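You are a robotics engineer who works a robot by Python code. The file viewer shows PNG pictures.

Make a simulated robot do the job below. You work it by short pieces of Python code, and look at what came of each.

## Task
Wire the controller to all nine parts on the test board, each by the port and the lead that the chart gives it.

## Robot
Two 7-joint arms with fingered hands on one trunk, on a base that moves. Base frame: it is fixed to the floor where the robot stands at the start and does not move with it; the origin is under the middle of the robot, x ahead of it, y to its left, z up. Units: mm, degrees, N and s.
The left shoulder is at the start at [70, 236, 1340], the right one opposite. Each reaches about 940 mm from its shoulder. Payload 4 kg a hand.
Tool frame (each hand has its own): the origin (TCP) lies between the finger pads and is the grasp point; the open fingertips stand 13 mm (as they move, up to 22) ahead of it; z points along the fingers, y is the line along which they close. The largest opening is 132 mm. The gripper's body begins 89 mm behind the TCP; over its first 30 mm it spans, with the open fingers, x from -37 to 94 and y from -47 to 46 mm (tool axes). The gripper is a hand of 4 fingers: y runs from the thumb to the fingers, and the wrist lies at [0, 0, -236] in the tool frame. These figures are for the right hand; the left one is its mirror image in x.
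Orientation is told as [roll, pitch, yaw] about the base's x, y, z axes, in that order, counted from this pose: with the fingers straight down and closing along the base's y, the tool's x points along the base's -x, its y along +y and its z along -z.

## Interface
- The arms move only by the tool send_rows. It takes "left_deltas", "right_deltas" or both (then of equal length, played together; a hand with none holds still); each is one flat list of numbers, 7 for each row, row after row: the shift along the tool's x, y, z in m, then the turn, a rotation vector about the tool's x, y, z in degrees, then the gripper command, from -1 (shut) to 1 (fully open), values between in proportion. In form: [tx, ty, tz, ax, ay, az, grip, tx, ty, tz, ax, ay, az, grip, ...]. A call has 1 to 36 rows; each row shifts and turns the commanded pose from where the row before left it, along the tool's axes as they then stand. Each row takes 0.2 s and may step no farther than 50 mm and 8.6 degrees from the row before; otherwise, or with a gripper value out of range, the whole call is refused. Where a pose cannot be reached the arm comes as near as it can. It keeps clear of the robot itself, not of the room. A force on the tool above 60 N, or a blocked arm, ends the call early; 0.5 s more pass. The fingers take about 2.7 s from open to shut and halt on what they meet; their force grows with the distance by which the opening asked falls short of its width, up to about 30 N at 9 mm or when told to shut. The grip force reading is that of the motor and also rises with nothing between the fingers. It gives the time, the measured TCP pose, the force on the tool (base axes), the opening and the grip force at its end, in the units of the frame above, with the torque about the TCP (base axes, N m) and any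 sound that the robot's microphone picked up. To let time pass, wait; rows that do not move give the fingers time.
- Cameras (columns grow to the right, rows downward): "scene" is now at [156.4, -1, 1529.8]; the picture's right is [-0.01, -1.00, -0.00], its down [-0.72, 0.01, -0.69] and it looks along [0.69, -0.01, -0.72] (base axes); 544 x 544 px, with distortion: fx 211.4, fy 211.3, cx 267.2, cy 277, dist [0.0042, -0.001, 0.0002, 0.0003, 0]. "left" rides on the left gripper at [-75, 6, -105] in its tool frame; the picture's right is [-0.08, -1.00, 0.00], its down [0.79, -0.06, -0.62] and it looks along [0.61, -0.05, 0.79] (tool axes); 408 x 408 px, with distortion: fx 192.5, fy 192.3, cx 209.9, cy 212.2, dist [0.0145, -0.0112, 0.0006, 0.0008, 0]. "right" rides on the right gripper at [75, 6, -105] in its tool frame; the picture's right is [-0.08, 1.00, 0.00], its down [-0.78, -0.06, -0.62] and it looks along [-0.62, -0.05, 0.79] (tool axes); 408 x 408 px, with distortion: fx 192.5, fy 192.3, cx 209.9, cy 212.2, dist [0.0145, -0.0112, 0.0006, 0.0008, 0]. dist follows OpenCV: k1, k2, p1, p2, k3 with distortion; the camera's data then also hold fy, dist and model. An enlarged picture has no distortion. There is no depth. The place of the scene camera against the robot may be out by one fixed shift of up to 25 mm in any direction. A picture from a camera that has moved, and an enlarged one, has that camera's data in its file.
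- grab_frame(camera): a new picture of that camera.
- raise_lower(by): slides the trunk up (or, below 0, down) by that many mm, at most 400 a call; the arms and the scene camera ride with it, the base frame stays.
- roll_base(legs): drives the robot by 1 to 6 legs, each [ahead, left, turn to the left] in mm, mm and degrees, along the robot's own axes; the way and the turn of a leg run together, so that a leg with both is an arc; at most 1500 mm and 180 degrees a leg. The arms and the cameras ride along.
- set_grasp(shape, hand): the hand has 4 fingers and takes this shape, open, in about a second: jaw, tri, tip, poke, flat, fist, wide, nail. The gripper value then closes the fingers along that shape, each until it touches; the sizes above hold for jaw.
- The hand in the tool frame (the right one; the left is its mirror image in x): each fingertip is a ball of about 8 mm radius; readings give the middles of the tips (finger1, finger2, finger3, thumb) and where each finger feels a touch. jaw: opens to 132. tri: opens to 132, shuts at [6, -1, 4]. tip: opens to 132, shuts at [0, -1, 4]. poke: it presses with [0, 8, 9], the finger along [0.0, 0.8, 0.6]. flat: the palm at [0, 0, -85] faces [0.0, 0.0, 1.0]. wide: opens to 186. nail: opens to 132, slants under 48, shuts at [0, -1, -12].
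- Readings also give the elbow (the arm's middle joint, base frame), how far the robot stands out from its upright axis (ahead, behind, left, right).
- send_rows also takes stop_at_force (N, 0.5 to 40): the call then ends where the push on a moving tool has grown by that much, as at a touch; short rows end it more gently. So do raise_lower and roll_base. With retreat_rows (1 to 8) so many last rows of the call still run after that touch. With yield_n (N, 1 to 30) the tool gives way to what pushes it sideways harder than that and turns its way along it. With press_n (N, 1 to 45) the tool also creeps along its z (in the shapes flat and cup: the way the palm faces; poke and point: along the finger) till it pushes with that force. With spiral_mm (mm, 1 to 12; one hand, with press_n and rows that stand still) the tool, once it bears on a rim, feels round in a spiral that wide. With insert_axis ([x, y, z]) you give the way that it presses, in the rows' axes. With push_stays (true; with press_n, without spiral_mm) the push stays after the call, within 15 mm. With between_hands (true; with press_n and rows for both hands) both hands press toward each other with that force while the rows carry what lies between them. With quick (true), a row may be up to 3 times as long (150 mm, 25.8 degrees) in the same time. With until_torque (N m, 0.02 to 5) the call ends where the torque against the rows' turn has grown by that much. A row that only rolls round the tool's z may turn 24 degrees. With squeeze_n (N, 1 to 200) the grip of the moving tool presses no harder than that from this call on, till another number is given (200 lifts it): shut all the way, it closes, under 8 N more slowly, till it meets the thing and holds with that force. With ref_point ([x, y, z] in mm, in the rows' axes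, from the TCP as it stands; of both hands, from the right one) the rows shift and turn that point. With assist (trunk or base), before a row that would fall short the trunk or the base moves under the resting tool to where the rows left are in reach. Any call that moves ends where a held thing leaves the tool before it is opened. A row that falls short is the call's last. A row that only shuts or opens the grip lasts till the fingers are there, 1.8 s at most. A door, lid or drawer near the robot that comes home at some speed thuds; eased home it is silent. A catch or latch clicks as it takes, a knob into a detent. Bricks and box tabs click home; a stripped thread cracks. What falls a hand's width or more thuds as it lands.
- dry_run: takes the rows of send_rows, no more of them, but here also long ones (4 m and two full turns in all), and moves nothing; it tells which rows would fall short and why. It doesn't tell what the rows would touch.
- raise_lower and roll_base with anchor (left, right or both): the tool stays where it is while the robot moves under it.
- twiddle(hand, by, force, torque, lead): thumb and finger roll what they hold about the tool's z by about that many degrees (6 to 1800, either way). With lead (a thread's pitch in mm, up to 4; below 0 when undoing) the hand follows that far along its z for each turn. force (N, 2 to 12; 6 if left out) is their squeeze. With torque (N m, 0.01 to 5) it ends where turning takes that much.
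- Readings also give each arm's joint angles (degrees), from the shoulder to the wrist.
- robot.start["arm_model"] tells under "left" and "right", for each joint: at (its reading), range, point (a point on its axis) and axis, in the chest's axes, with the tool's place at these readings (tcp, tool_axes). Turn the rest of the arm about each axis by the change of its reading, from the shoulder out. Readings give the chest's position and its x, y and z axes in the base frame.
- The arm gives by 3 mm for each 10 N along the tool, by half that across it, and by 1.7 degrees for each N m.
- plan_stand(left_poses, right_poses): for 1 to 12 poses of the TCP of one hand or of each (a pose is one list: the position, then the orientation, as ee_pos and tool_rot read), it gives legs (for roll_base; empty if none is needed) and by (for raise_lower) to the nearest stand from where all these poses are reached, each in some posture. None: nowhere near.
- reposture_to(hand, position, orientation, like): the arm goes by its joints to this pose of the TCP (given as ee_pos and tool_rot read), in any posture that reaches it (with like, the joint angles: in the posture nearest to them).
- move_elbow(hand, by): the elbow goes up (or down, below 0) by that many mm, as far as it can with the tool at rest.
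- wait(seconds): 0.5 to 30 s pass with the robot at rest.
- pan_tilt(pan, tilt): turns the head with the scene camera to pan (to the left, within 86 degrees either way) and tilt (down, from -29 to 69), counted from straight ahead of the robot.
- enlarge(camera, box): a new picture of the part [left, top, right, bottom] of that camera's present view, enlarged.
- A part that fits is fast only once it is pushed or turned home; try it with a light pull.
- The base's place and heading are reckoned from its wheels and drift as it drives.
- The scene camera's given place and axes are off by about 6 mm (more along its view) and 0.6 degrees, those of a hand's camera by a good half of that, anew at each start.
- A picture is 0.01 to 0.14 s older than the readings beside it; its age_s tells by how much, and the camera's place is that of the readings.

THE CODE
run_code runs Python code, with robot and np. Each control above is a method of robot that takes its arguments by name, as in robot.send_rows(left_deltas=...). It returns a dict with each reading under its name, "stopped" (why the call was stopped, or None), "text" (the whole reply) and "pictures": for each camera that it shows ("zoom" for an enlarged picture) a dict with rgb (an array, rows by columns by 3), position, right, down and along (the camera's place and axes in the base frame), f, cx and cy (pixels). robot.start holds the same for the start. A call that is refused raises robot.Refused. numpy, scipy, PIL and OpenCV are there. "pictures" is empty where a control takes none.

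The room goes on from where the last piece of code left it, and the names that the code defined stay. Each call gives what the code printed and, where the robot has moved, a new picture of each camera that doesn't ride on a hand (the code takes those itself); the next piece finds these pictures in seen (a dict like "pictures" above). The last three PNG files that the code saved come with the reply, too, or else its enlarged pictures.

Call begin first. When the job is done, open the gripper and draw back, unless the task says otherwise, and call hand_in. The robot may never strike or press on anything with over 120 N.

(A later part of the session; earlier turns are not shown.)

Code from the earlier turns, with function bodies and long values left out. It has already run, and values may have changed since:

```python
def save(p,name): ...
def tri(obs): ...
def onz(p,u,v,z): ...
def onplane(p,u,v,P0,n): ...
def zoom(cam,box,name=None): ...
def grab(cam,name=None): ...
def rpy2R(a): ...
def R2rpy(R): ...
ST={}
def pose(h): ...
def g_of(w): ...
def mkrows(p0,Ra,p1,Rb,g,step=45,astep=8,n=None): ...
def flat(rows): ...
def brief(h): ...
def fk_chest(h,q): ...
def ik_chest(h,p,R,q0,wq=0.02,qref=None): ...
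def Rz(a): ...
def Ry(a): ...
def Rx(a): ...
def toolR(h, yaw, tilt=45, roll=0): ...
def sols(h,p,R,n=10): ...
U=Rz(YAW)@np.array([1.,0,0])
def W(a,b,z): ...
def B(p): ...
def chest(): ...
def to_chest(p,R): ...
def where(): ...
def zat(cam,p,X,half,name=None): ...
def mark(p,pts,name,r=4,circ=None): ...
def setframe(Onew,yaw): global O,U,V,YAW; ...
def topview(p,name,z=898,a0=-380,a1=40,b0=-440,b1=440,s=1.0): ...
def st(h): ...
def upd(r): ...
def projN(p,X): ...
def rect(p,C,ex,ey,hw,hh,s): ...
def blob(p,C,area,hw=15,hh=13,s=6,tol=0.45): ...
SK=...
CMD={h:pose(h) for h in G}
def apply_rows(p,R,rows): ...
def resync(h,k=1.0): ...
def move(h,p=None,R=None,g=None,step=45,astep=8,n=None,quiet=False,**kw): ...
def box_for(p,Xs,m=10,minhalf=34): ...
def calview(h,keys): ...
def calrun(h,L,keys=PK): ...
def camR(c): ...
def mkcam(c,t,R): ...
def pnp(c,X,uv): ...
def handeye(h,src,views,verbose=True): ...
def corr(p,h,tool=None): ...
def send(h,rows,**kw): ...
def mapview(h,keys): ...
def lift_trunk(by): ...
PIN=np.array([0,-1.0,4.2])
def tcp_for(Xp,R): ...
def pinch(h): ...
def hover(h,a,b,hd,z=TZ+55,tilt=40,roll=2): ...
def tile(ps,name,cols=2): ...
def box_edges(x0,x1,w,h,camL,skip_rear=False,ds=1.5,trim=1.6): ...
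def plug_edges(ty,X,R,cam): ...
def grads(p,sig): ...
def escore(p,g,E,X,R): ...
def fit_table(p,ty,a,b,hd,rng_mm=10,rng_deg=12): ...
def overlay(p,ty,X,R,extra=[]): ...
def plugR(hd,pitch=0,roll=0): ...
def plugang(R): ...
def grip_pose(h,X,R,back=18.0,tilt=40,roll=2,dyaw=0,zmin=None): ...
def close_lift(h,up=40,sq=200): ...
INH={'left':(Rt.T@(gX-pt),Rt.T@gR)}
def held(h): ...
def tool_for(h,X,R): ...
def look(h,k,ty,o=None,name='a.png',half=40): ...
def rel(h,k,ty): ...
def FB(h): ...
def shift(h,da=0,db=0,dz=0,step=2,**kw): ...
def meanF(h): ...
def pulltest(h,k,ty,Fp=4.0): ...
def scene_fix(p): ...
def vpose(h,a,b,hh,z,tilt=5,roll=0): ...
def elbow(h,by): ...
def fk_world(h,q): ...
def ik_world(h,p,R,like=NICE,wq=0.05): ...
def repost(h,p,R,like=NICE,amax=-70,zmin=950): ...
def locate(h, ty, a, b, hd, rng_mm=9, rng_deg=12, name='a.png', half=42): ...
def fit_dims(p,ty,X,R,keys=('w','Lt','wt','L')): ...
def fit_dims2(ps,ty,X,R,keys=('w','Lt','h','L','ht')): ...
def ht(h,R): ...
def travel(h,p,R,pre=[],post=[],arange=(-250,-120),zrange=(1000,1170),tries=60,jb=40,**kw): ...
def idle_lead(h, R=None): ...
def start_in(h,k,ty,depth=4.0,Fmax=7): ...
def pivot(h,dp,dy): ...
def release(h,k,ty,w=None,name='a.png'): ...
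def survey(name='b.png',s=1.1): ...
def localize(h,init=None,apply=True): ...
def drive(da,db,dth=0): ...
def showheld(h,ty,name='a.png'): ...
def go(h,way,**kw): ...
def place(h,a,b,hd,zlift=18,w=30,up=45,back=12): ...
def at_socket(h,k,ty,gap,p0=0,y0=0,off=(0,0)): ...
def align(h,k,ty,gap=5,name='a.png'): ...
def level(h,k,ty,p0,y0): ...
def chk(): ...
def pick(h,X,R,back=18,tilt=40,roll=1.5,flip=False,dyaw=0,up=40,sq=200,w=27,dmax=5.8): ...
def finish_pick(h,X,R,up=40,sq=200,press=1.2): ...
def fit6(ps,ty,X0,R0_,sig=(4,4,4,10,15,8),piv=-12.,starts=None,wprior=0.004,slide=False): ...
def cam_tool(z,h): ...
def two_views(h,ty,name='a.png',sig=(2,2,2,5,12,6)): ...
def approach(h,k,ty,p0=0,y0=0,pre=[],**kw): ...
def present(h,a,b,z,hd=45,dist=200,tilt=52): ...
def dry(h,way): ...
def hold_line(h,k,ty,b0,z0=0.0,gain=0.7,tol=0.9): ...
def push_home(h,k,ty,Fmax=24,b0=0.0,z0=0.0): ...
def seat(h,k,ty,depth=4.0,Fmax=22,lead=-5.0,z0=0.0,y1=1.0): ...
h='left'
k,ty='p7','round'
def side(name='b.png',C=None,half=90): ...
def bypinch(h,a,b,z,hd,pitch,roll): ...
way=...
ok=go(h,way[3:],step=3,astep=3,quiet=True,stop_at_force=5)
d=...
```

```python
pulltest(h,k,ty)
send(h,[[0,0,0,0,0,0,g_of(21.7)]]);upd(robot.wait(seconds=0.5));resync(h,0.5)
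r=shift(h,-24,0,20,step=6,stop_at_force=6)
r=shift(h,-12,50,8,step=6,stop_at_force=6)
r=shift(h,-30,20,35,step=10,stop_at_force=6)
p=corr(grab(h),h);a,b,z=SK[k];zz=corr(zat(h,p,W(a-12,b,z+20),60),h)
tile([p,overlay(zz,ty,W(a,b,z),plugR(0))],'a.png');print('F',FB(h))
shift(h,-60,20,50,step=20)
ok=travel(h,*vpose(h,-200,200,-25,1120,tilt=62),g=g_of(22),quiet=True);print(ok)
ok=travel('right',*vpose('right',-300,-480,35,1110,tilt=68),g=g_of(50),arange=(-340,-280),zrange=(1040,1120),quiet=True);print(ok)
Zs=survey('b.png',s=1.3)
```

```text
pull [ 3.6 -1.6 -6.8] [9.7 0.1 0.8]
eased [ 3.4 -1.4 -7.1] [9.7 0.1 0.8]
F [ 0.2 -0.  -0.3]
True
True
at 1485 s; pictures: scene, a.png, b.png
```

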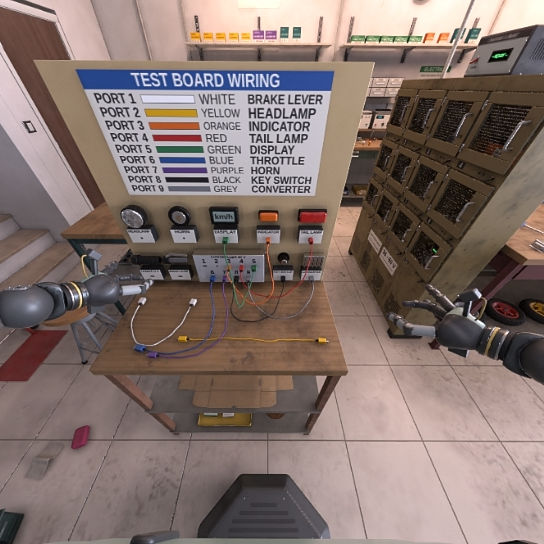

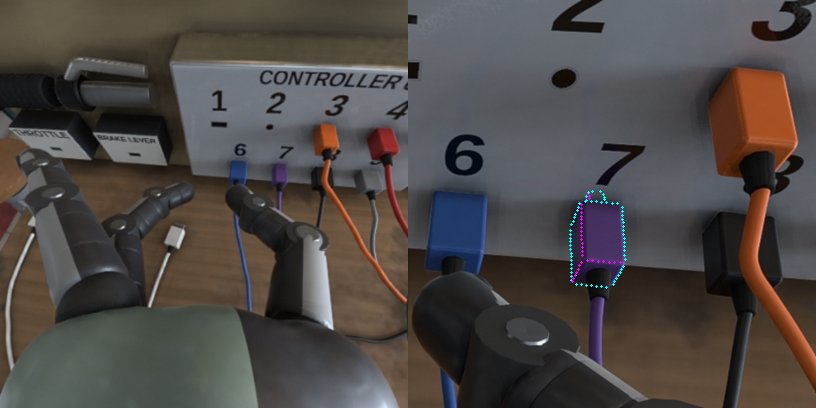

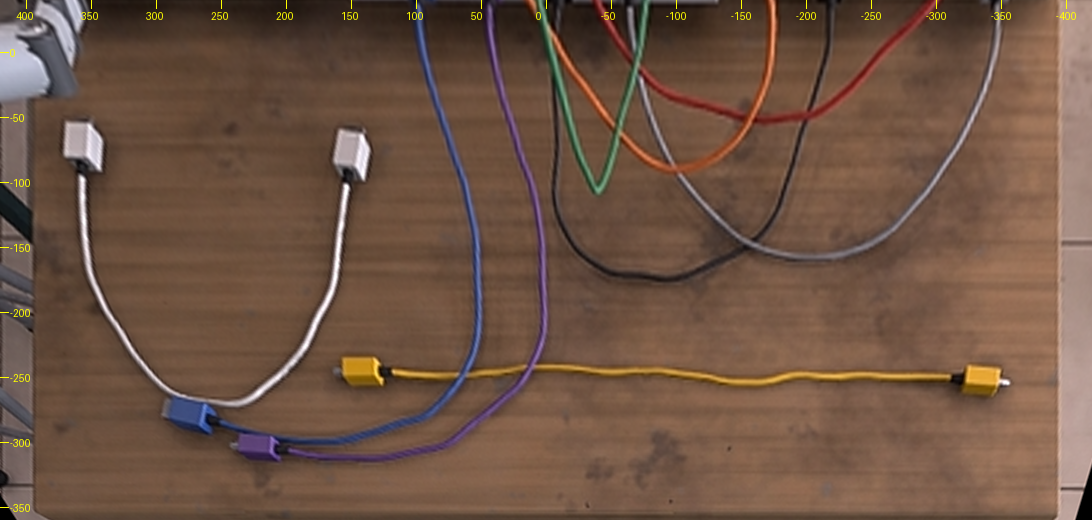

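```python
p,R=hover(h,-253,-327,-92,z=938,tilt=42)
v1=hover(h,-280,60,-55,z=1080,tilt=48);v2=hover(h,-290,-270,-88,z=1010,tilt=42)
ok=travel(h,*v1,post=[v2,(p,R)],g=g_of(22),arange=(-300,-230),zrange=(1040,1120),quiet=True);print(ok,FB(h),ST['left_joint angles'],B(pose('right')[0]))
if ok: X,Rp,z=locate(h,'round',-253,-333,-92)
```

```text
True [-0.1 -0.3 -0.1] [53.7, 6.9, -61.9, 73.0, -62.6, -14.2, 129.6] [-302.  -483.2 1113. ]
located front [-252.8 -348.3  -95.8] score 0.68
at 1490 s; pictures: scene, a.png
```

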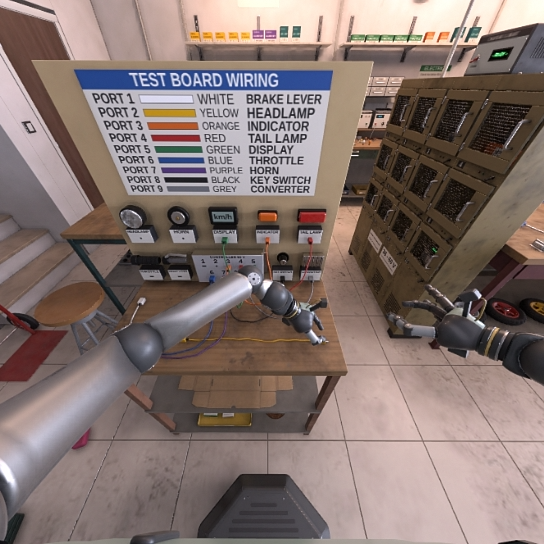

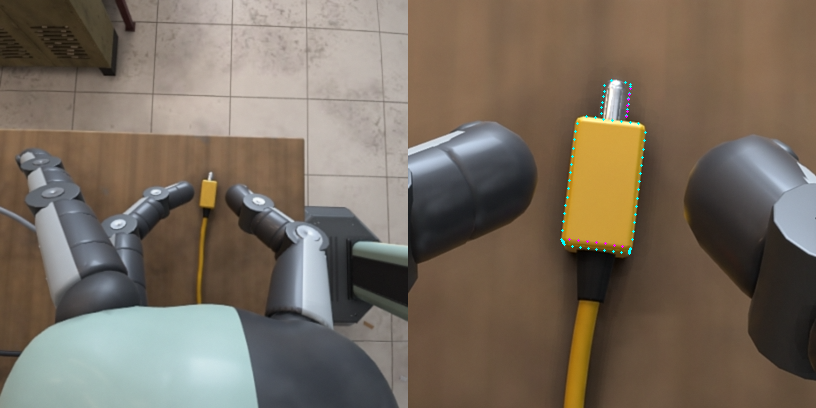

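```python
ok=pick(h,X,Rp,back=19,tilt=45,roll=2.5,up=35,w=22);print(ok)
if ok:
    showheld(h,'round',name='c.png')
    ph,po=present(h,-205,60,1080,hd=45,tilt=50)
    ok=travel(h,*ph,pre=[hover(h,-270,-270,-88,z=1000,tilt=45),hover(h,-290,-120,-70,z=1075,tilt=46),hover(h,-270,0,-55,z=1080,tilt=48)],step=20,astep=6,arange=(-280,-220),zrange=(1060,1110),quiet=True);print(ok,FB(h))
    ok2=ok and travel('right',*po,pre=[vpose('right',-330,-230,40,1070,tilt=75)],g=g_of(50),arange=(-340,-280),zrange=(1020,1100),quiet=True);print(ok2)
    if ok and ok2: za,zb,p2=two_views(h,'round');save(p2,'b.png')
```

```text
left B [-249.6 -325.7  895.6] err [0.3 0.6 5.3] 0.3 deg F [ 1.  -0.3  0.7] w 21.7 q [ 52.   5. -64.  63. -59.  -7. 118.] stop stopped in row 7 (left hand): the force on the tool changed by as much as was asked; the c
pinch at [-250.7 -328.6  892.6] rel plug [-19.7   0.1   4.8] [None, None, None, [6.5, -22.9, 14.6]]
pressed [-0.5 -0.4  3.3] [-19.7  -0.    4.8]
[[-22.9, 81.5, 3.3], [0.3, 12.5, 6.2], [23.2, 77.2, 4.1], [-0.2, -14.2, 2.3]] w 9.2 gf 13.2 [None, [0.0, 6.4, 5.3], None, [0.2, -6.6, 3.7]] F [-0.8, 0.5, -0.4]
True
True [ 0.4 -0.2  0. ]
True
fit [-192.3   47.8 1076. ] [-45.1  -6.   -7.2] 0.57 pinch in plug [-18.5  -0.9   5. ] idle lead 5.4 gf 14.0
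at 1508 s; pictures: scene, c.png, a.png, b.png
```

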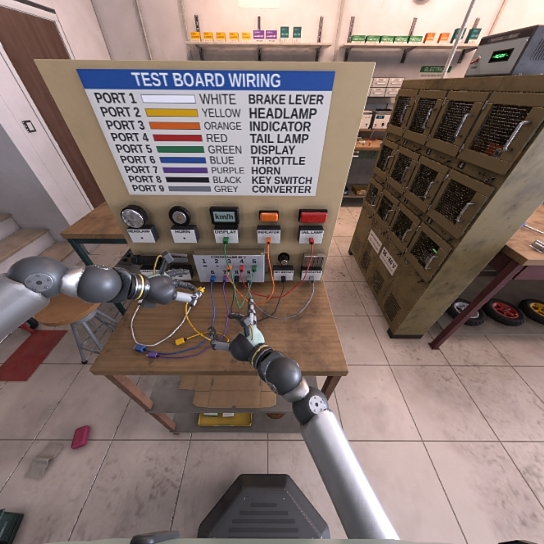

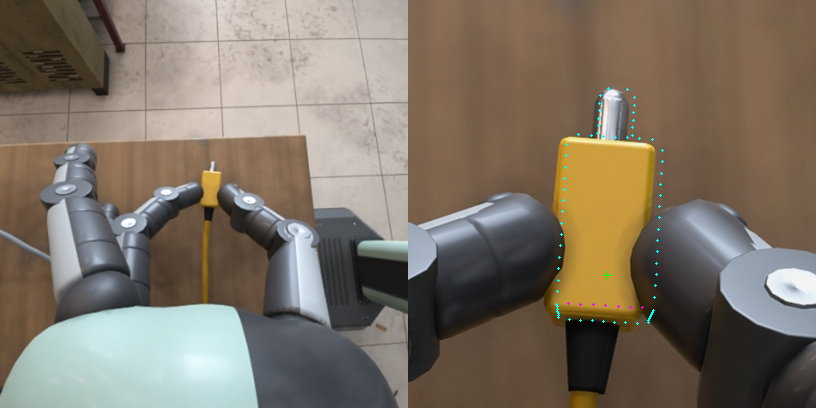

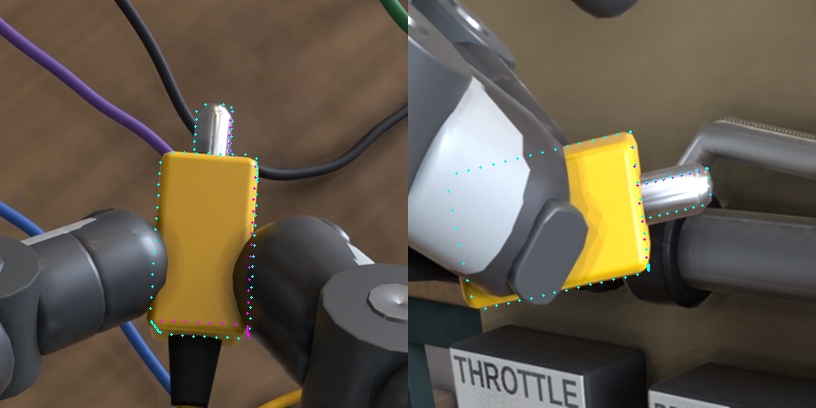

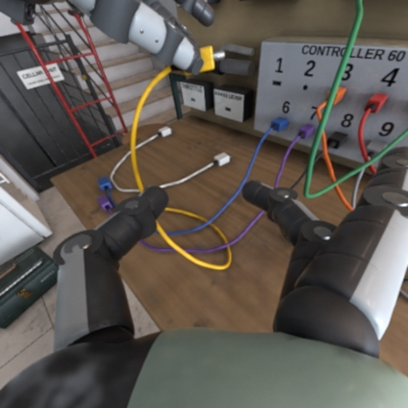

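```python
shift('right',-50,-80,20,step=20)
ok=travel('right',*vpose('right',-300,-380,35,1090,tilt=68),g=g_of(50),arange=(-340,-280),zrange=(1040,1120),quiet=True);print(ok)
k,ty='p2','round'
way=[hover(h,-150,85,-15,z=1055,tilt=54),at_socket(h,k,ty,40,2,1,off=(25,18)),at_socket(h,k,ty,16,2,1,off=(4,3)),at_socket(h,k,ty,7,2,1)]
ok=go(h,way,step=12,astep=5,quiet=True);print(ok,FB(h))
if ok:
    d=align(h,k,ty,gap=6);print(d)
    shift(h,*(d*np.array([.8,.8,.5])));d=align(h,k,ty,gap=5);print(d,FB(h))
```

```text
True
True [-0.4  0.8  0.7]
ang [ 0.7 -2.1  0.1] tip [-7.8 -1.1  1.4] socket [ 0.6  0.7  6.8  6.7 33.6]
[ 1.8  0.5 -1.8]
ang [ 0.7 -2.   0.1] tip [-6.1 -0.3 -1.6] socket [-0.1 -0.6  6.7  6.5 32.6]
[1.1 0.4 1.9] [-0.1 -1.  -0.1]
at 1518 s; pictures: scene, a.png
```

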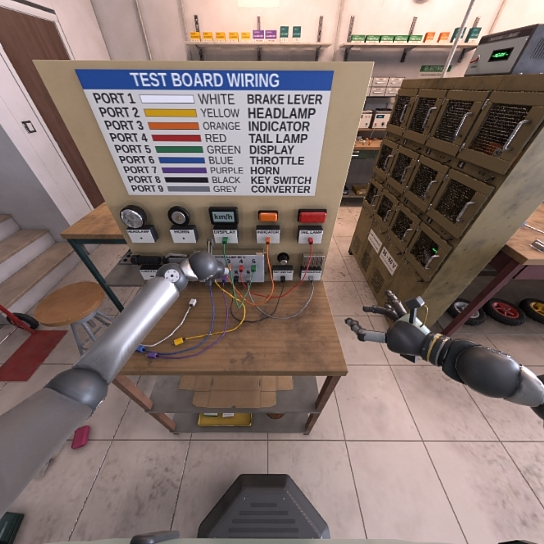

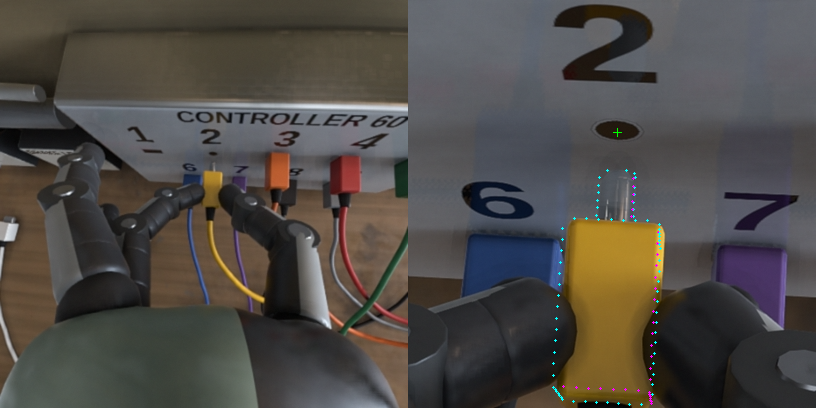

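```python
shift(h,1.0,0.3,0.9);print(rel(h,k,ty))
sn=seat(h,k,ty,lead=-4.5,Fmax=22)
```

```text
[-3.9 -0.4 -0.9]
   [-1.5  1.  -0.5] [ 0.4  0.3 -0.7]
   [0.2 0.8 1. ] [0.5 0.3 0.1]
   [1.9 1.2 1.4] [-0.1 -1.2  1.2]
   [1.7 1.  0. ] [-2.1 -0.7 -1.5]
   [5.4 1.3 0.9] [-4.2  0.3 -0.4]
socket seen None | plug tip rel [5.4 1.3 0.9] [ 0.7 -2.2  0.1]
pivoted [-0.5 -1.9 -2.8] idle lead 1.3
   [ 4.8  1.6 -0.7] [-2.8 -3.  -2.5]
pivoted [-1.5 -3.4 -4.9] idle lead -3.9
   [4.8 2.  0. ] [-1.2 -2.7 -5. ]
   [ 5.4  1.4 -0.5] [-3.7 -2.3 -5.3] 
   [ 5.6  1.4 -0.5] [-5.9 -3.1 -5.1] 
   [5.7 0.8 1. ] [-7.1 -2.5 -5.1] 
   [6.  0.7 0.7] [-7.5 -1.9 -5. ] 
   [7.5 0.5 0.8] [-9.2 -1.5 -4. ] 
   [8.6 0.8 0.8] [-11.6  -2.6  -4. ] 
SOUND: heard: snap
   [11.6  0.6 -0.2] [-7.7 -2.8 -3.6] 
   [11.9  0.6 -0.3] [-9.3 -3.1 -4.5] 
   [12.1  0.5 -0.4] [-10.7  -4.   -4.9] 
   [12.2  1.1  0.6] [-15.4  -3.7  -4.9] 
snap True
socket seen None | plug tip rel [12.2  1.1  0.6] [ 1.  -1.6  0.3]
at 1536 s; pictures: scene, b.png, a.png
```

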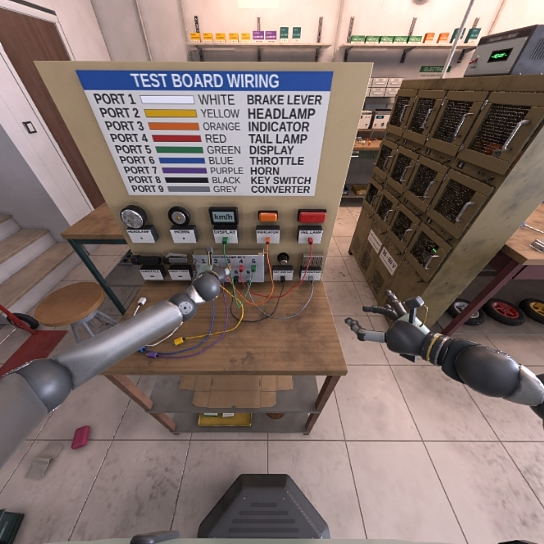

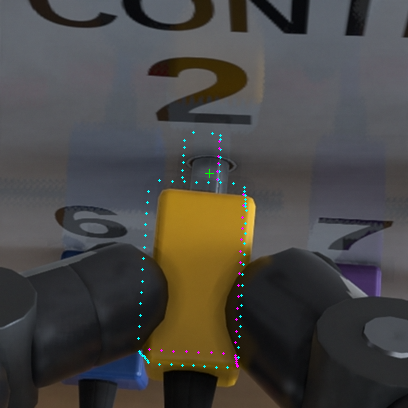

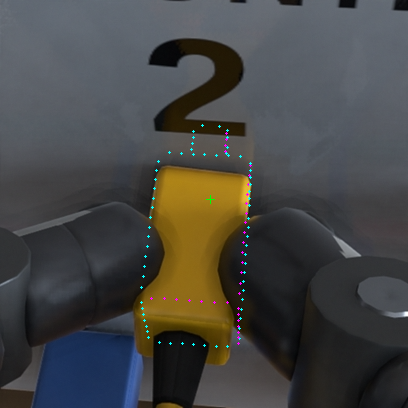

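```python
release(h,k,ty,name='c.png')
shift(h,-40,70,10,step=15)
p,R=hover(h,-86,149,-10,z=940,tilt=42)
ok=go(h,[(p+[-30,0,60],R),(p,R)],g=g_of(27),step=20,quiet=True);print(ok,FB(h))
if ok: X,Rp,z=locate(h,'flat',-80,148,-10)
```

```text
pull [ 3.3 -4.2 -6.2] [11.6  0.9 -0.9]
eased [ 2.  -3.3 -5.7] [11.7  0.7 -0.9]
F [0.  0.4 0.1]
True [ 0.3 -0.4 -0.4]
located front [-67.4 145.9 -10.3] score 0.64
at 1555 s; pictures: scene, c.png, a.png
```

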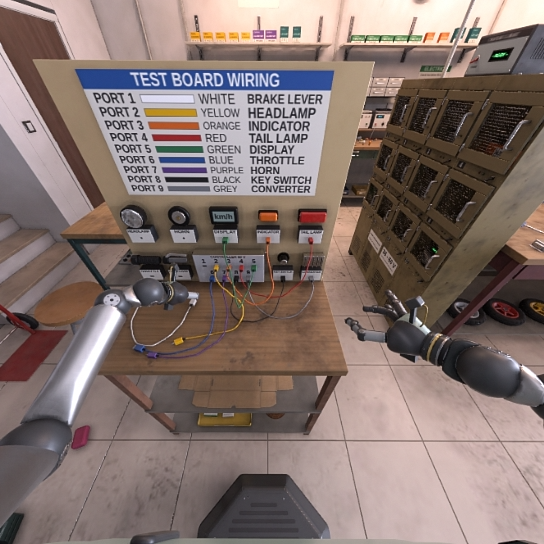

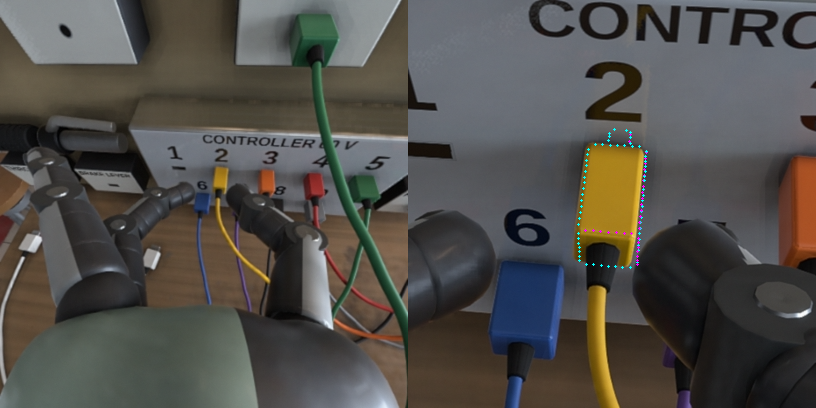

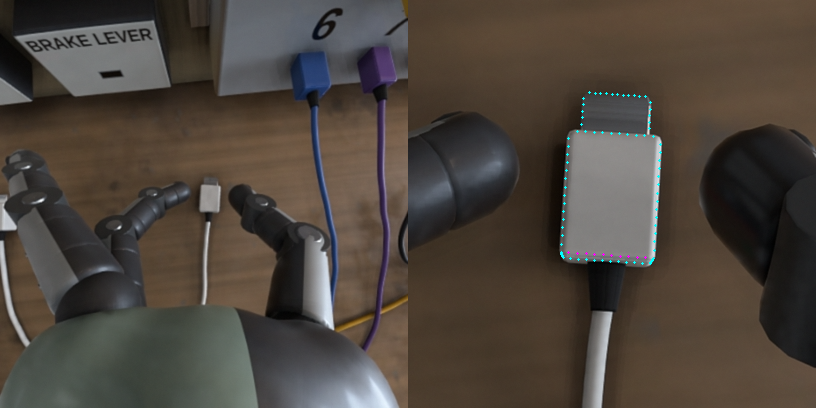

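```python
ok=pick(h,X,Rp,back=18.5,tilt=44,roll=2,up=35,w=27);print(ok)
if ok:
    showheld(h,'flat',name='c.png')
    ph,po=present(h,-150,110,1070,hd=40,tilt=50)
    ok=travel(h,*ph,pre=[hover(h,-100,140,-15,z=1000,tilt=46)],step=20,astep=6,arange=(-180,-120),zrange=(1020,1090),quiet=True);print(ok,FB(h))
    print(B(po[0]))
    ph2,po=present(h,-150,110,1070,hd=55,tilt=50,dist=235);print(B(po[0]))
    ok2=ok and travel('right',*po,pre=[vpose('right',-330,-200,40,1070,tilt=75)],g=g_of(50),arange=(-340,-280),zrange=(1020,1100),quiet=True);print(ok2)
    if ok and ok2: za,zb,p2=two_views(h,'flat');save(p2,'b.png')
```

```text
left B [-89.3 152.1 895.4] err [-0.4  1.   5. ] 0.2 deg F [0.4 0.1 0.5] w 27.0 q [ 18.  28. -12.  87. -36. -46. 134.] stop stopped in row 7 (left hand): the force on the tool changed by as much as was asked; the c
pinch at [-86.5 150.7 892.3] rel plug [-19.7   1.4   4.5] [None, None, None, [5.8, -26.1, 15.5]]
pressed [-1.  -0.2  3.1] [-19.6   1.7   4.4]
[[-22.9, 83.0, 2.2], [0.0, 15.3, 5.7], [22.8, 78.2, 3.6], [0.4, -15.2, 2.7]] w 14.3 gf 13.5 [None, [0.1, 10.7, 4.8], None, [-0.8, -9.2, 3.6]] F [-0.6, 0.1, -0.2]
True
True [0.5 1.  0.1]
[-213.9   24.6 1005.1]
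[-262.5   24.  1005.1]
True
fit [-134.    98.4 1067. ] [-40.2  -6.1  -4.7] 0.46 pinch in plug [-18.6  -1.2   4.5] idle lead 2.6 gf 13.3
at 1569 s; pictures: scene, c.png, a.png, b.png
```

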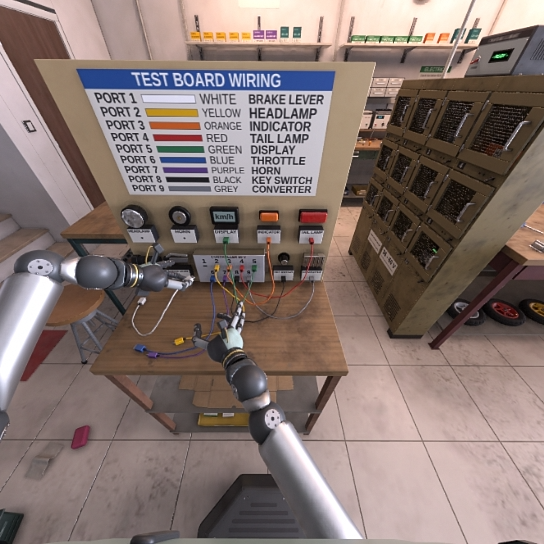

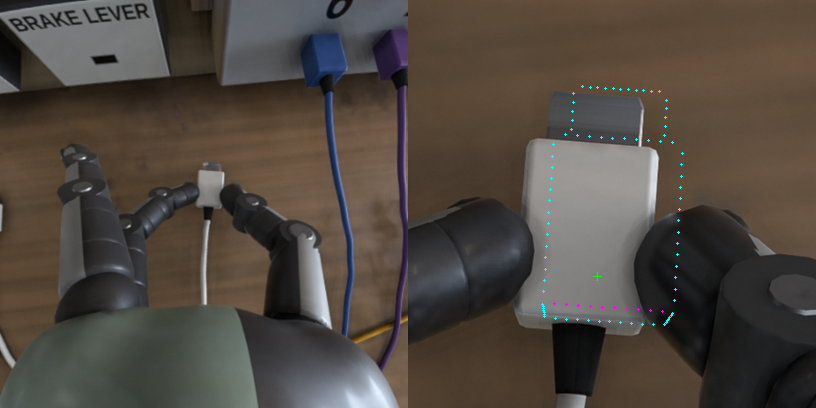

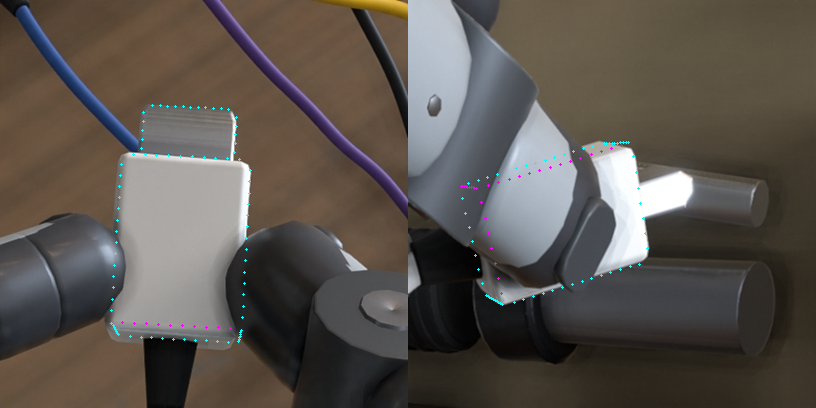

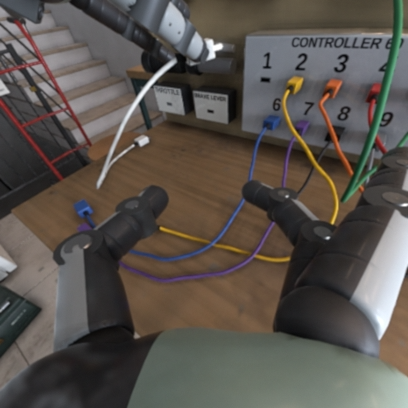

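```python
zb_lever=zb
shift('right',-50,-80,20,step=20)
ok=travel('right',*vpose('right',-300,-380,35,1090,tilt=68),g=g_of(50),arange=(-340,-280),zrange=(1040,1120),quiet=True);print(ok)
k,ty='p1','flat'
way=[hover(h,-120,110,-12,z=1050,tilt=52),at_socket(h,k,ty,45,0,0.5,off=(5,18))]
ok=go(h,way,step=12,astep=5,quiet=True);print(ok,FB(h))
pl=corr(grab(h),h);zl=corr(zat(h,pl,W(25,185,1020),55),h);tile([pl,zl],'b.png')
```

```text
True
True [-0.6  0.5 -0.4]
at 1576 s; pictures: scene, b.png
```

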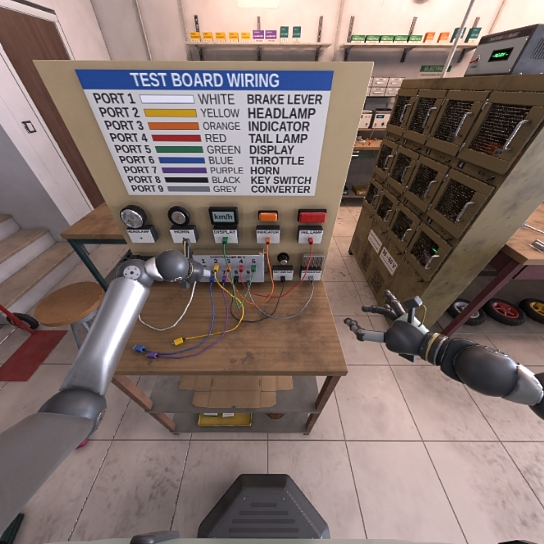

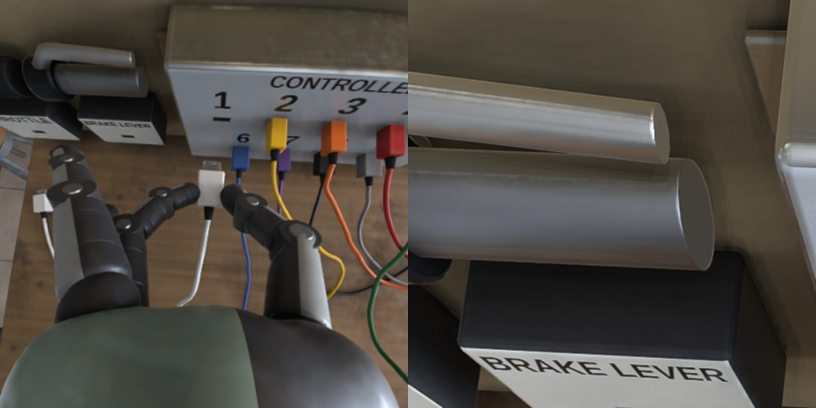

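```python
for nm,u1,u2 in (('lever',(660-408,133),(760-408,203)),('bar',(695-408,214),(758-408,308))):
    r=tri([(zl,*u1),(zb_lever,*u2)]);print(nm,r if not isinstance(r,tuple) else (B(r[0]),r[1]), B(r) if not isinstance(r,tuple) else '')
ok=go(h,[at_socket(h,k,ty,16,0,0.5,off=(1,3)),at_socket(h,k,ty,7,0,0.5)],step=10,astep=5,quiet=True);print(ok,FB(h))
if ok:
    d=align(h,k,ty,gap=5);print(d)
    shift(h,*(d*np.array([.8,.8,.5])));d=align(h,k,ty,gap=3);print(d,FB(h))
    X,R=held(h);p1=corr(grab(h),h);za=corr(zat(h,p1,X+5*U,24),h);save(za,'b.png')
```

```text
lever (array([  25.1,  165. , 1040.8]), [0.12, 0.12]) 
bar (array([  27.5,  167. , 1016.6]), [0.39, 0.39]) 
True [ 0.7 -0.  -0.4]
ang [0.2 0.1 0.1] tip [-5.3 -0.7 -0.4] socket [-0.1 -3.6 15.   5.5 79.4]
[0.3 0.8 2.2]
ang [0.2 0.1 0.1] tip [-5.8 -1.1  0.6] socket [ 1.1 -2.2 15.2  5.7 82.1]
[ 2.8 -0.   0.5] [ 0.2  1.2 -0.4]
at 1579 s; pictures: scene, a.png, b.png
```

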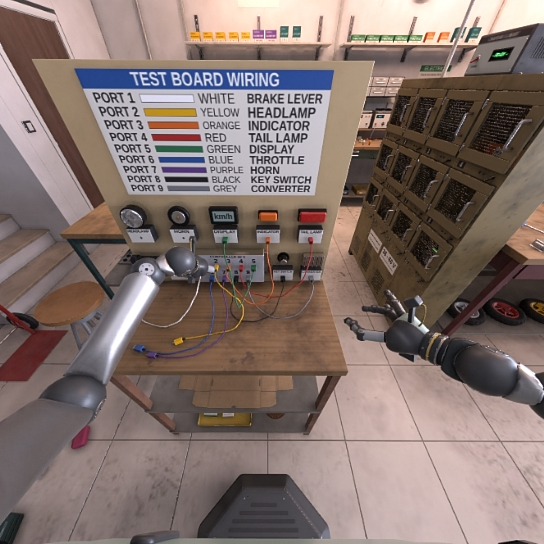

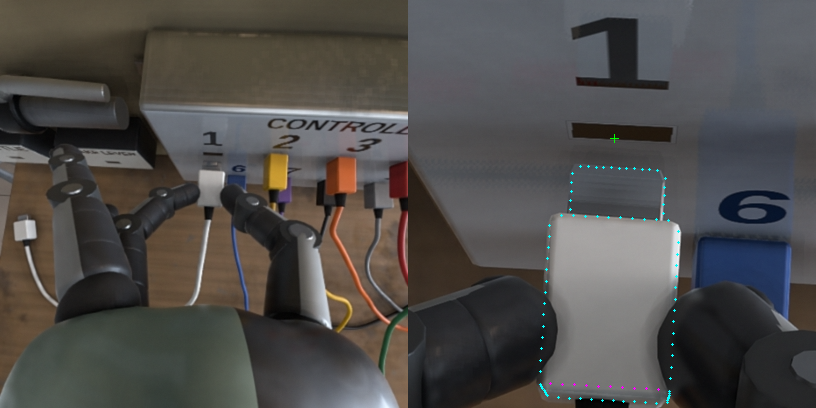

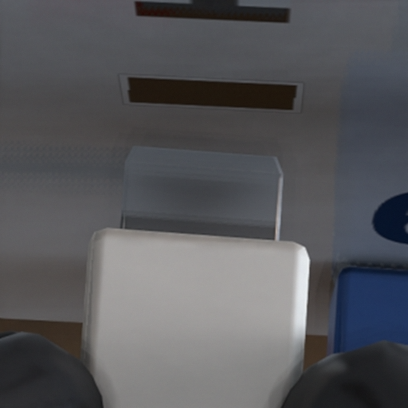

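```python
shift(h,2.8,-0.5,0.0,step=1);print(rel(h,k,ty))
def close(name='b.png',fw=3,half=24):
    X,R=held(h);p1=corr(grab(h),h);za=corr(zat(h,p1,X+fw*U,half),h)
    if name: save(za,name)
    return za
z1=close(None)
rr,F=start_in(h,k,ty,depth=4.0,Fmax=6.5)
tile([z1,close(None,0)],'b.png')
```

```text
[-2.3 -0.9  1.3]
   [-1.4  0.5  2.6] [ 0.4  0.5 -0.1]
   [ 1.  -0.1  2.4] [-2.7 -0.2  0.5]
   [ 1.6 -0.2  2.6] [-4.6 -0.3  1.1]
   [ 2.4 -1.6  1.5] [-6.1 -0.3  0.6]
   [ 2.8 -1.5  1.2] [-12.1  -2.5   1.7]
at 1584 s; pictures: scene, b.png
```

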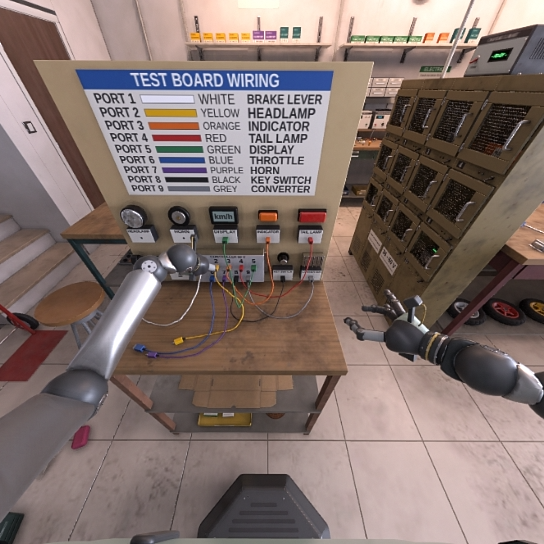

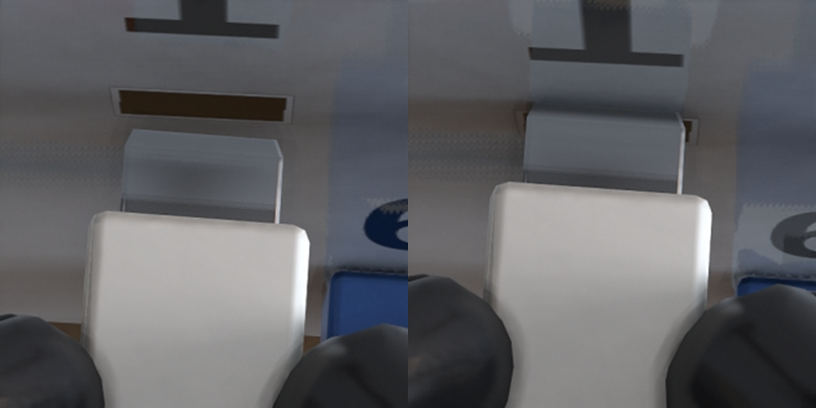

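```python
shift(h,-7,0,0,step=2);upd(robot.wait(seconds=0.5));print(rel(h,k,ty),FB(h))
shift(h,0,0,-2.2,step=1);print(rel(h,k,ty),FB(h),B(CMD[h][0])-B(pose(h)[0]))
z1=close(None)
rr,F=start_in(h,k,ty,depth=4.0,Fmax=6.5)
tile([z1,close(None,0)],'b.png')
```

```text
[-1.7 -0.3  1.8] [-0.2  0.4 -0.3]
[-1.9 -0.4 -2.3] [0.3 0.7 0.7] [-0.4 -0.3  1.4]
   [ 1.3 -1.   0.2] [-0.3 -0.8 -0.6]
   [ 2.6  0.6 -0.5] [-0.5  0.4 -1.3]
   [ 3.5  0.5 -0.6] [-1.6  0.9 -1.5]
   [ 3.6 -0.9 -1.9] [-5.1  1.4 -0.4]
   [ 4.5  0.2 -0.9] [-8.2 -0.2  0.6]
at 1591 s; pictures: scene, b.png
```

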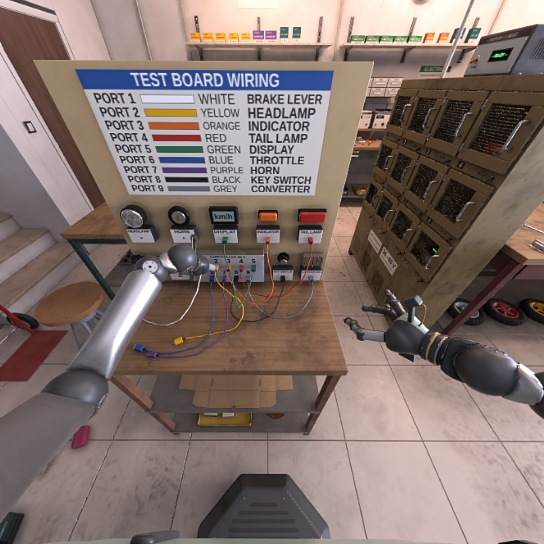

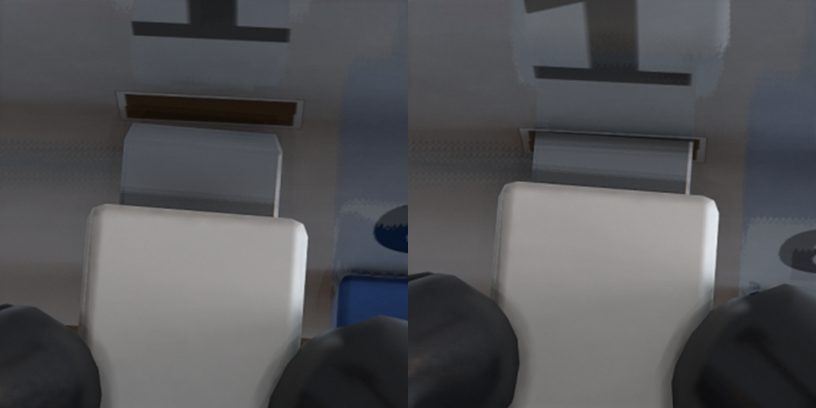

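```python
sn=push_home(h,k,ty,Fmax=21,b0=-0.2,z0=-0.5);print(sn)
close('b.png',-4,26)
```

```text
[ 5.3 -0.2 -0.8] [-9.3 -0.4  0.6] 
   [ 6.6 -0.2 -0.6] [-11.6   0.1  -0.6] 
   [ 7.1 -0.3 -0.9] [-12.9   1.3   1.6] 
   [ 7.8 -0.8 -1.2] [-13.4  -0.6   1.3] 
   [ 8.6 -0.  -0.4] [-17.1  -0.2   2.2] 
SOUND: heard: snap
   [11.1 -0.2 -0.4] [-11.1  -0.1  -0.3] 
   [11.5 -0.3 -0.5] [-13.5  -0.8   0.2] 
   [11.1  0.3 -0.6] [-13.1  -0.9  -1.1] 
   [11.3  0.2 -0.7] [-17.4  -0.7   0. ] 
True
at 1597 s; pictures: scene, b.png
```

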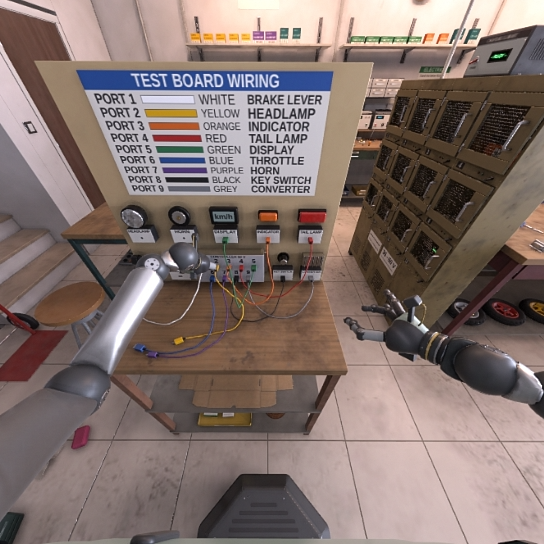

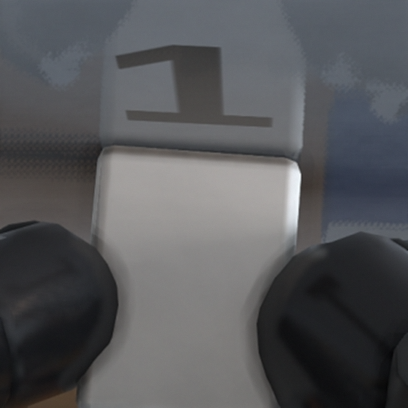

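```python
release(h,k,ty,name='c.png')
shift(h,-50,60,5,step=15)
p,R=hover(h,-82,355,0,z=940,tilt=42)
ok=travel(h,p+[-40,0,80],R,post=[(p,R)],g=g_of(27),step=25,arange=(-200,-120),zrange=(1020,1080),quiet=True);print(ok,FB(h),ST['left_joint angles'])
if ok: X,Rp,z=locate(h,'flat',-76,355,0,rng_mm=14,rng_deg=25)
Zs=survey('b.png',s=1.3)
```

```text
left B [ -19.6   95.1 1016.7] err [ 5.4 -0.2  0.5] 0.2 deg F [ 0.1  0.4 -2.6] w 15.8 q [ 37.  21. -20.  85. -38. -68. 146.] stop 
pull [ 3.5 -1.2 -3.3] [10.8 -0.2 -0.2]
eased [ 2.4 -1.3 -3.2] [10.8 -0.1 -0.2]
F [-0.6  0.3  0.7]
True [-0.8 -0.6 -0.2] [26.5, 14.7, 32.3, 75.8, -44.2, -61.9, 100.3]
located front [-61.5 363.5  18. ] score 0.63
at 1616 s; pictures: scene, c.png, a.png, b.png
```

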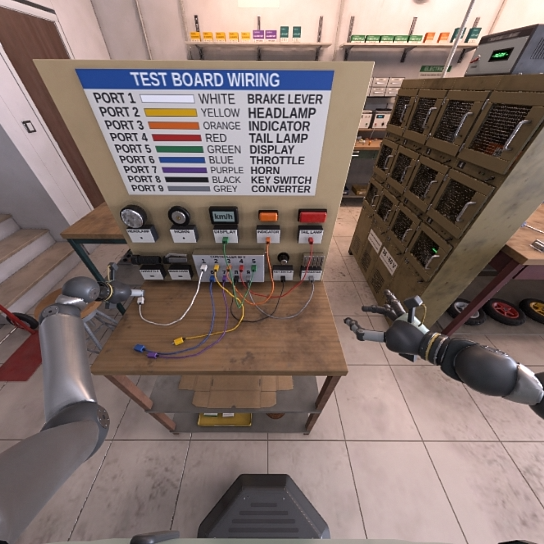

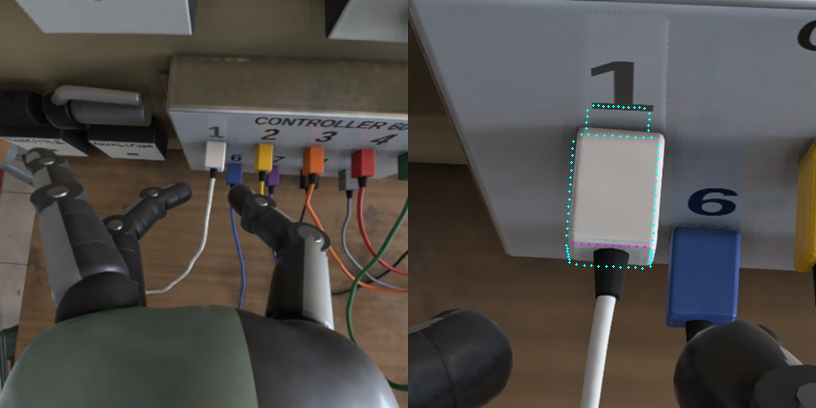

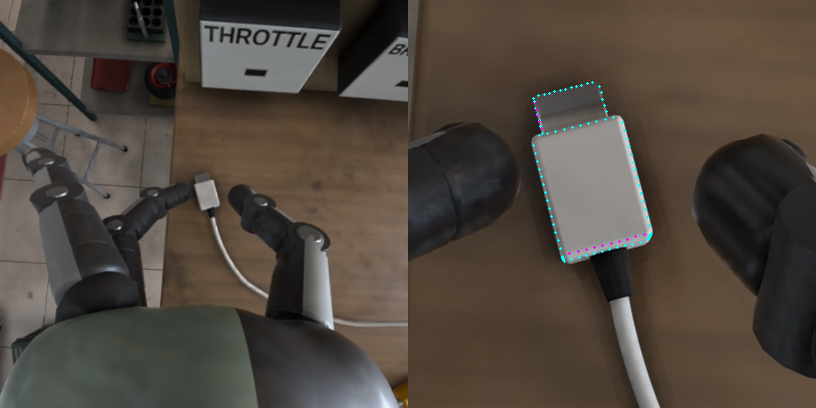

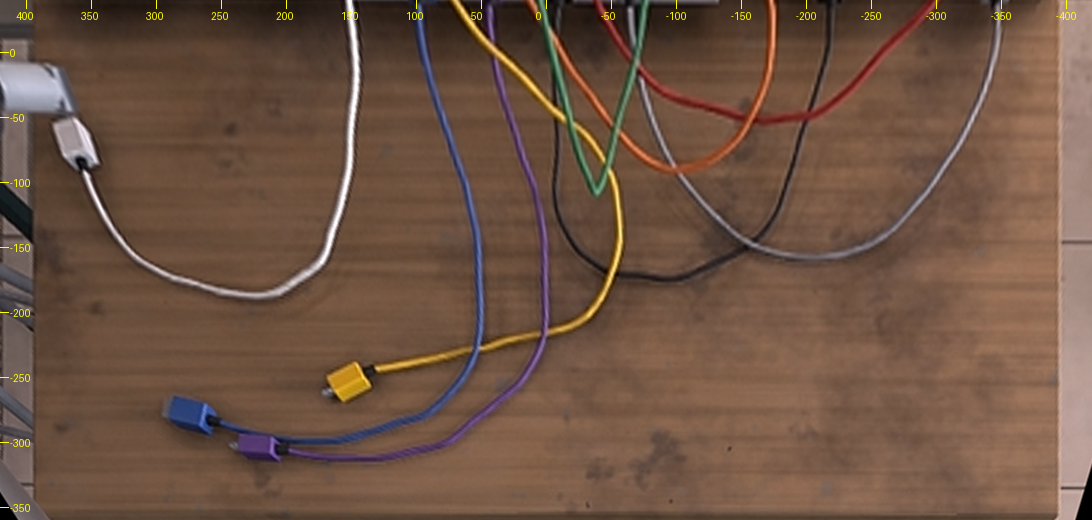

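```python
ok=pick(h,X,Rp,back=18.5,tilt=44,roll=2,up=35,w=27);print(ok)
if ok:
    showheld(h,'flat',name='c.png')
    ph,po=present(h,-150,215,1050,hd=45,tilt=50)
    ok=travel(h,*ph,pre=[hover(h,-120,330,0,z=1000,tilt=46)],step=20,astep=6,arange=(-200,-120),zrange=(1000,1090),quiet=True);print(ok,FB(h))
    print(B(po[0]))
    ok2=ok and travel('right',*po,pre=[vpose('right',-330,-150,40,1080,tilt=75),vpose('right',-300,20,45,1040,tilt=78)],g=g_of(50),arange=(-340,-280),zrange=(1020,1100),quiet=True);print(ok2)
    if ok and ok2: za,zb,p2=two_views(h,'flat');save(p2,'b.png')
```

```text
left B [-82.1 356.2 895.5] err [ 0.2 -2.1  5.1] 0.2 deg F [ 0.  -0.6  0.9] w 26.8 q [ 19.  16.  14.  78. -12. -55. 105.] stop stopped in row 7 (left hand): the force on the tool changed by as much as was asked; the c
pinch at [-79.  356.3 892.5] rel plug [-18.8  -1.4   4.7] None
pressed [-0.1 -0.1  1.4] [-18.8  -1.3   4.6]
[[-24.0, 84.1, 1.5], [0.5, 14.2, 5.2], [23.2, 77.8, 4.2], [0.3, -16.2, 2.8]] w 13.6 gf 12.9 [None, [-0.2, 9.0, 5.3], None, [0.0, -10.0, 4.3]] F [0.6, 0.3, -0.4]
True
True [-0.5 -0.1  0.3]
[-221.1  135.5  985.1]
via [([-333.0, 113.0, 1058.0], [77.0, 75.0])] try 0
True
fit [-136.9  203.3 1048.2] [-45.7  -6.3  -6.3] 0.54 pinch in plug [-19.9  -1.1   3.8] idle lead 0.2 gf 13.4
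at 1635 s; pictures: scene, c.png, a.png, b.png
```

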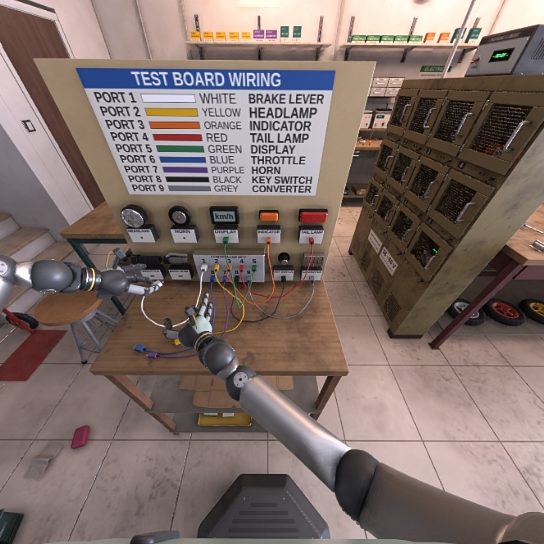

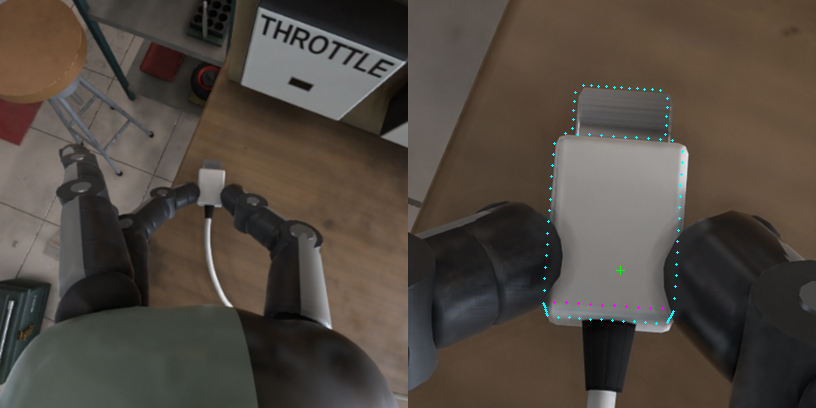

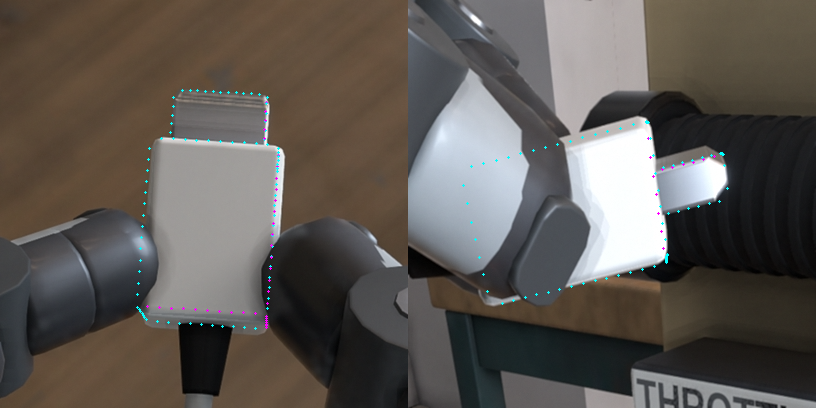

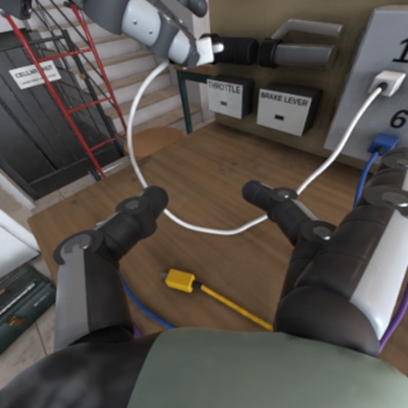

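```python
shift('right',-80,-50,40,step=20)
ok=travel('right',*vpose('right',-310,-300,35,1090,tilt=68),g=g_of(50),arange=(-350,-290),zrange=(1040,1120),quiet=True);print(ok)
k,ty='brake','flat'
ok=travel(h,*at_socket(h,k,ty,40,0,0.7,off=(0,20)),pre=[hover(h,-130,220,-15,z=1010,tilt=50)],post=[at_socket(h,k,ty,16,0,0.7,off=(0,2)),at_socket(h,k,ty,7,0,0.7)],step=12,astep=5,arange=(-150,-80),zrange=(970,1030),jb=20,quiet=True);print(ok,FB(h),ST['left_joint angles'])
if ok:
    d=align(h,k,ty,gap=5);print(d)
    shift(h,*(d*np.array([.8,.8,.5])));d=align(h,k,ty,gap=3);print(d,FB(h))
    close('b.png',5)
```

```text
True
True [-0.8 -0.4 -0.6] [33.7, 33.3, -23.2, 78.5, -34.4, -51.5, 145.9]
ang [ 0.5  0.  -0.2] tip [-5.7 -0.7 -0.4] socket [ 0.9 -1.9 15.2  5.8 83.8]
[ 0.7 -0.2  1.4]
ang [ 0.5  0.  -0.2] tip [-4.9 -0.7 -0.3] socket [ 1.5 -2.4 15.   5.7 82.6]
[ 1.9 -0.8  1.5] [-0.6 -0.1 -0.1]
at 1646 s; pictures: scene, a.png, b.png
```

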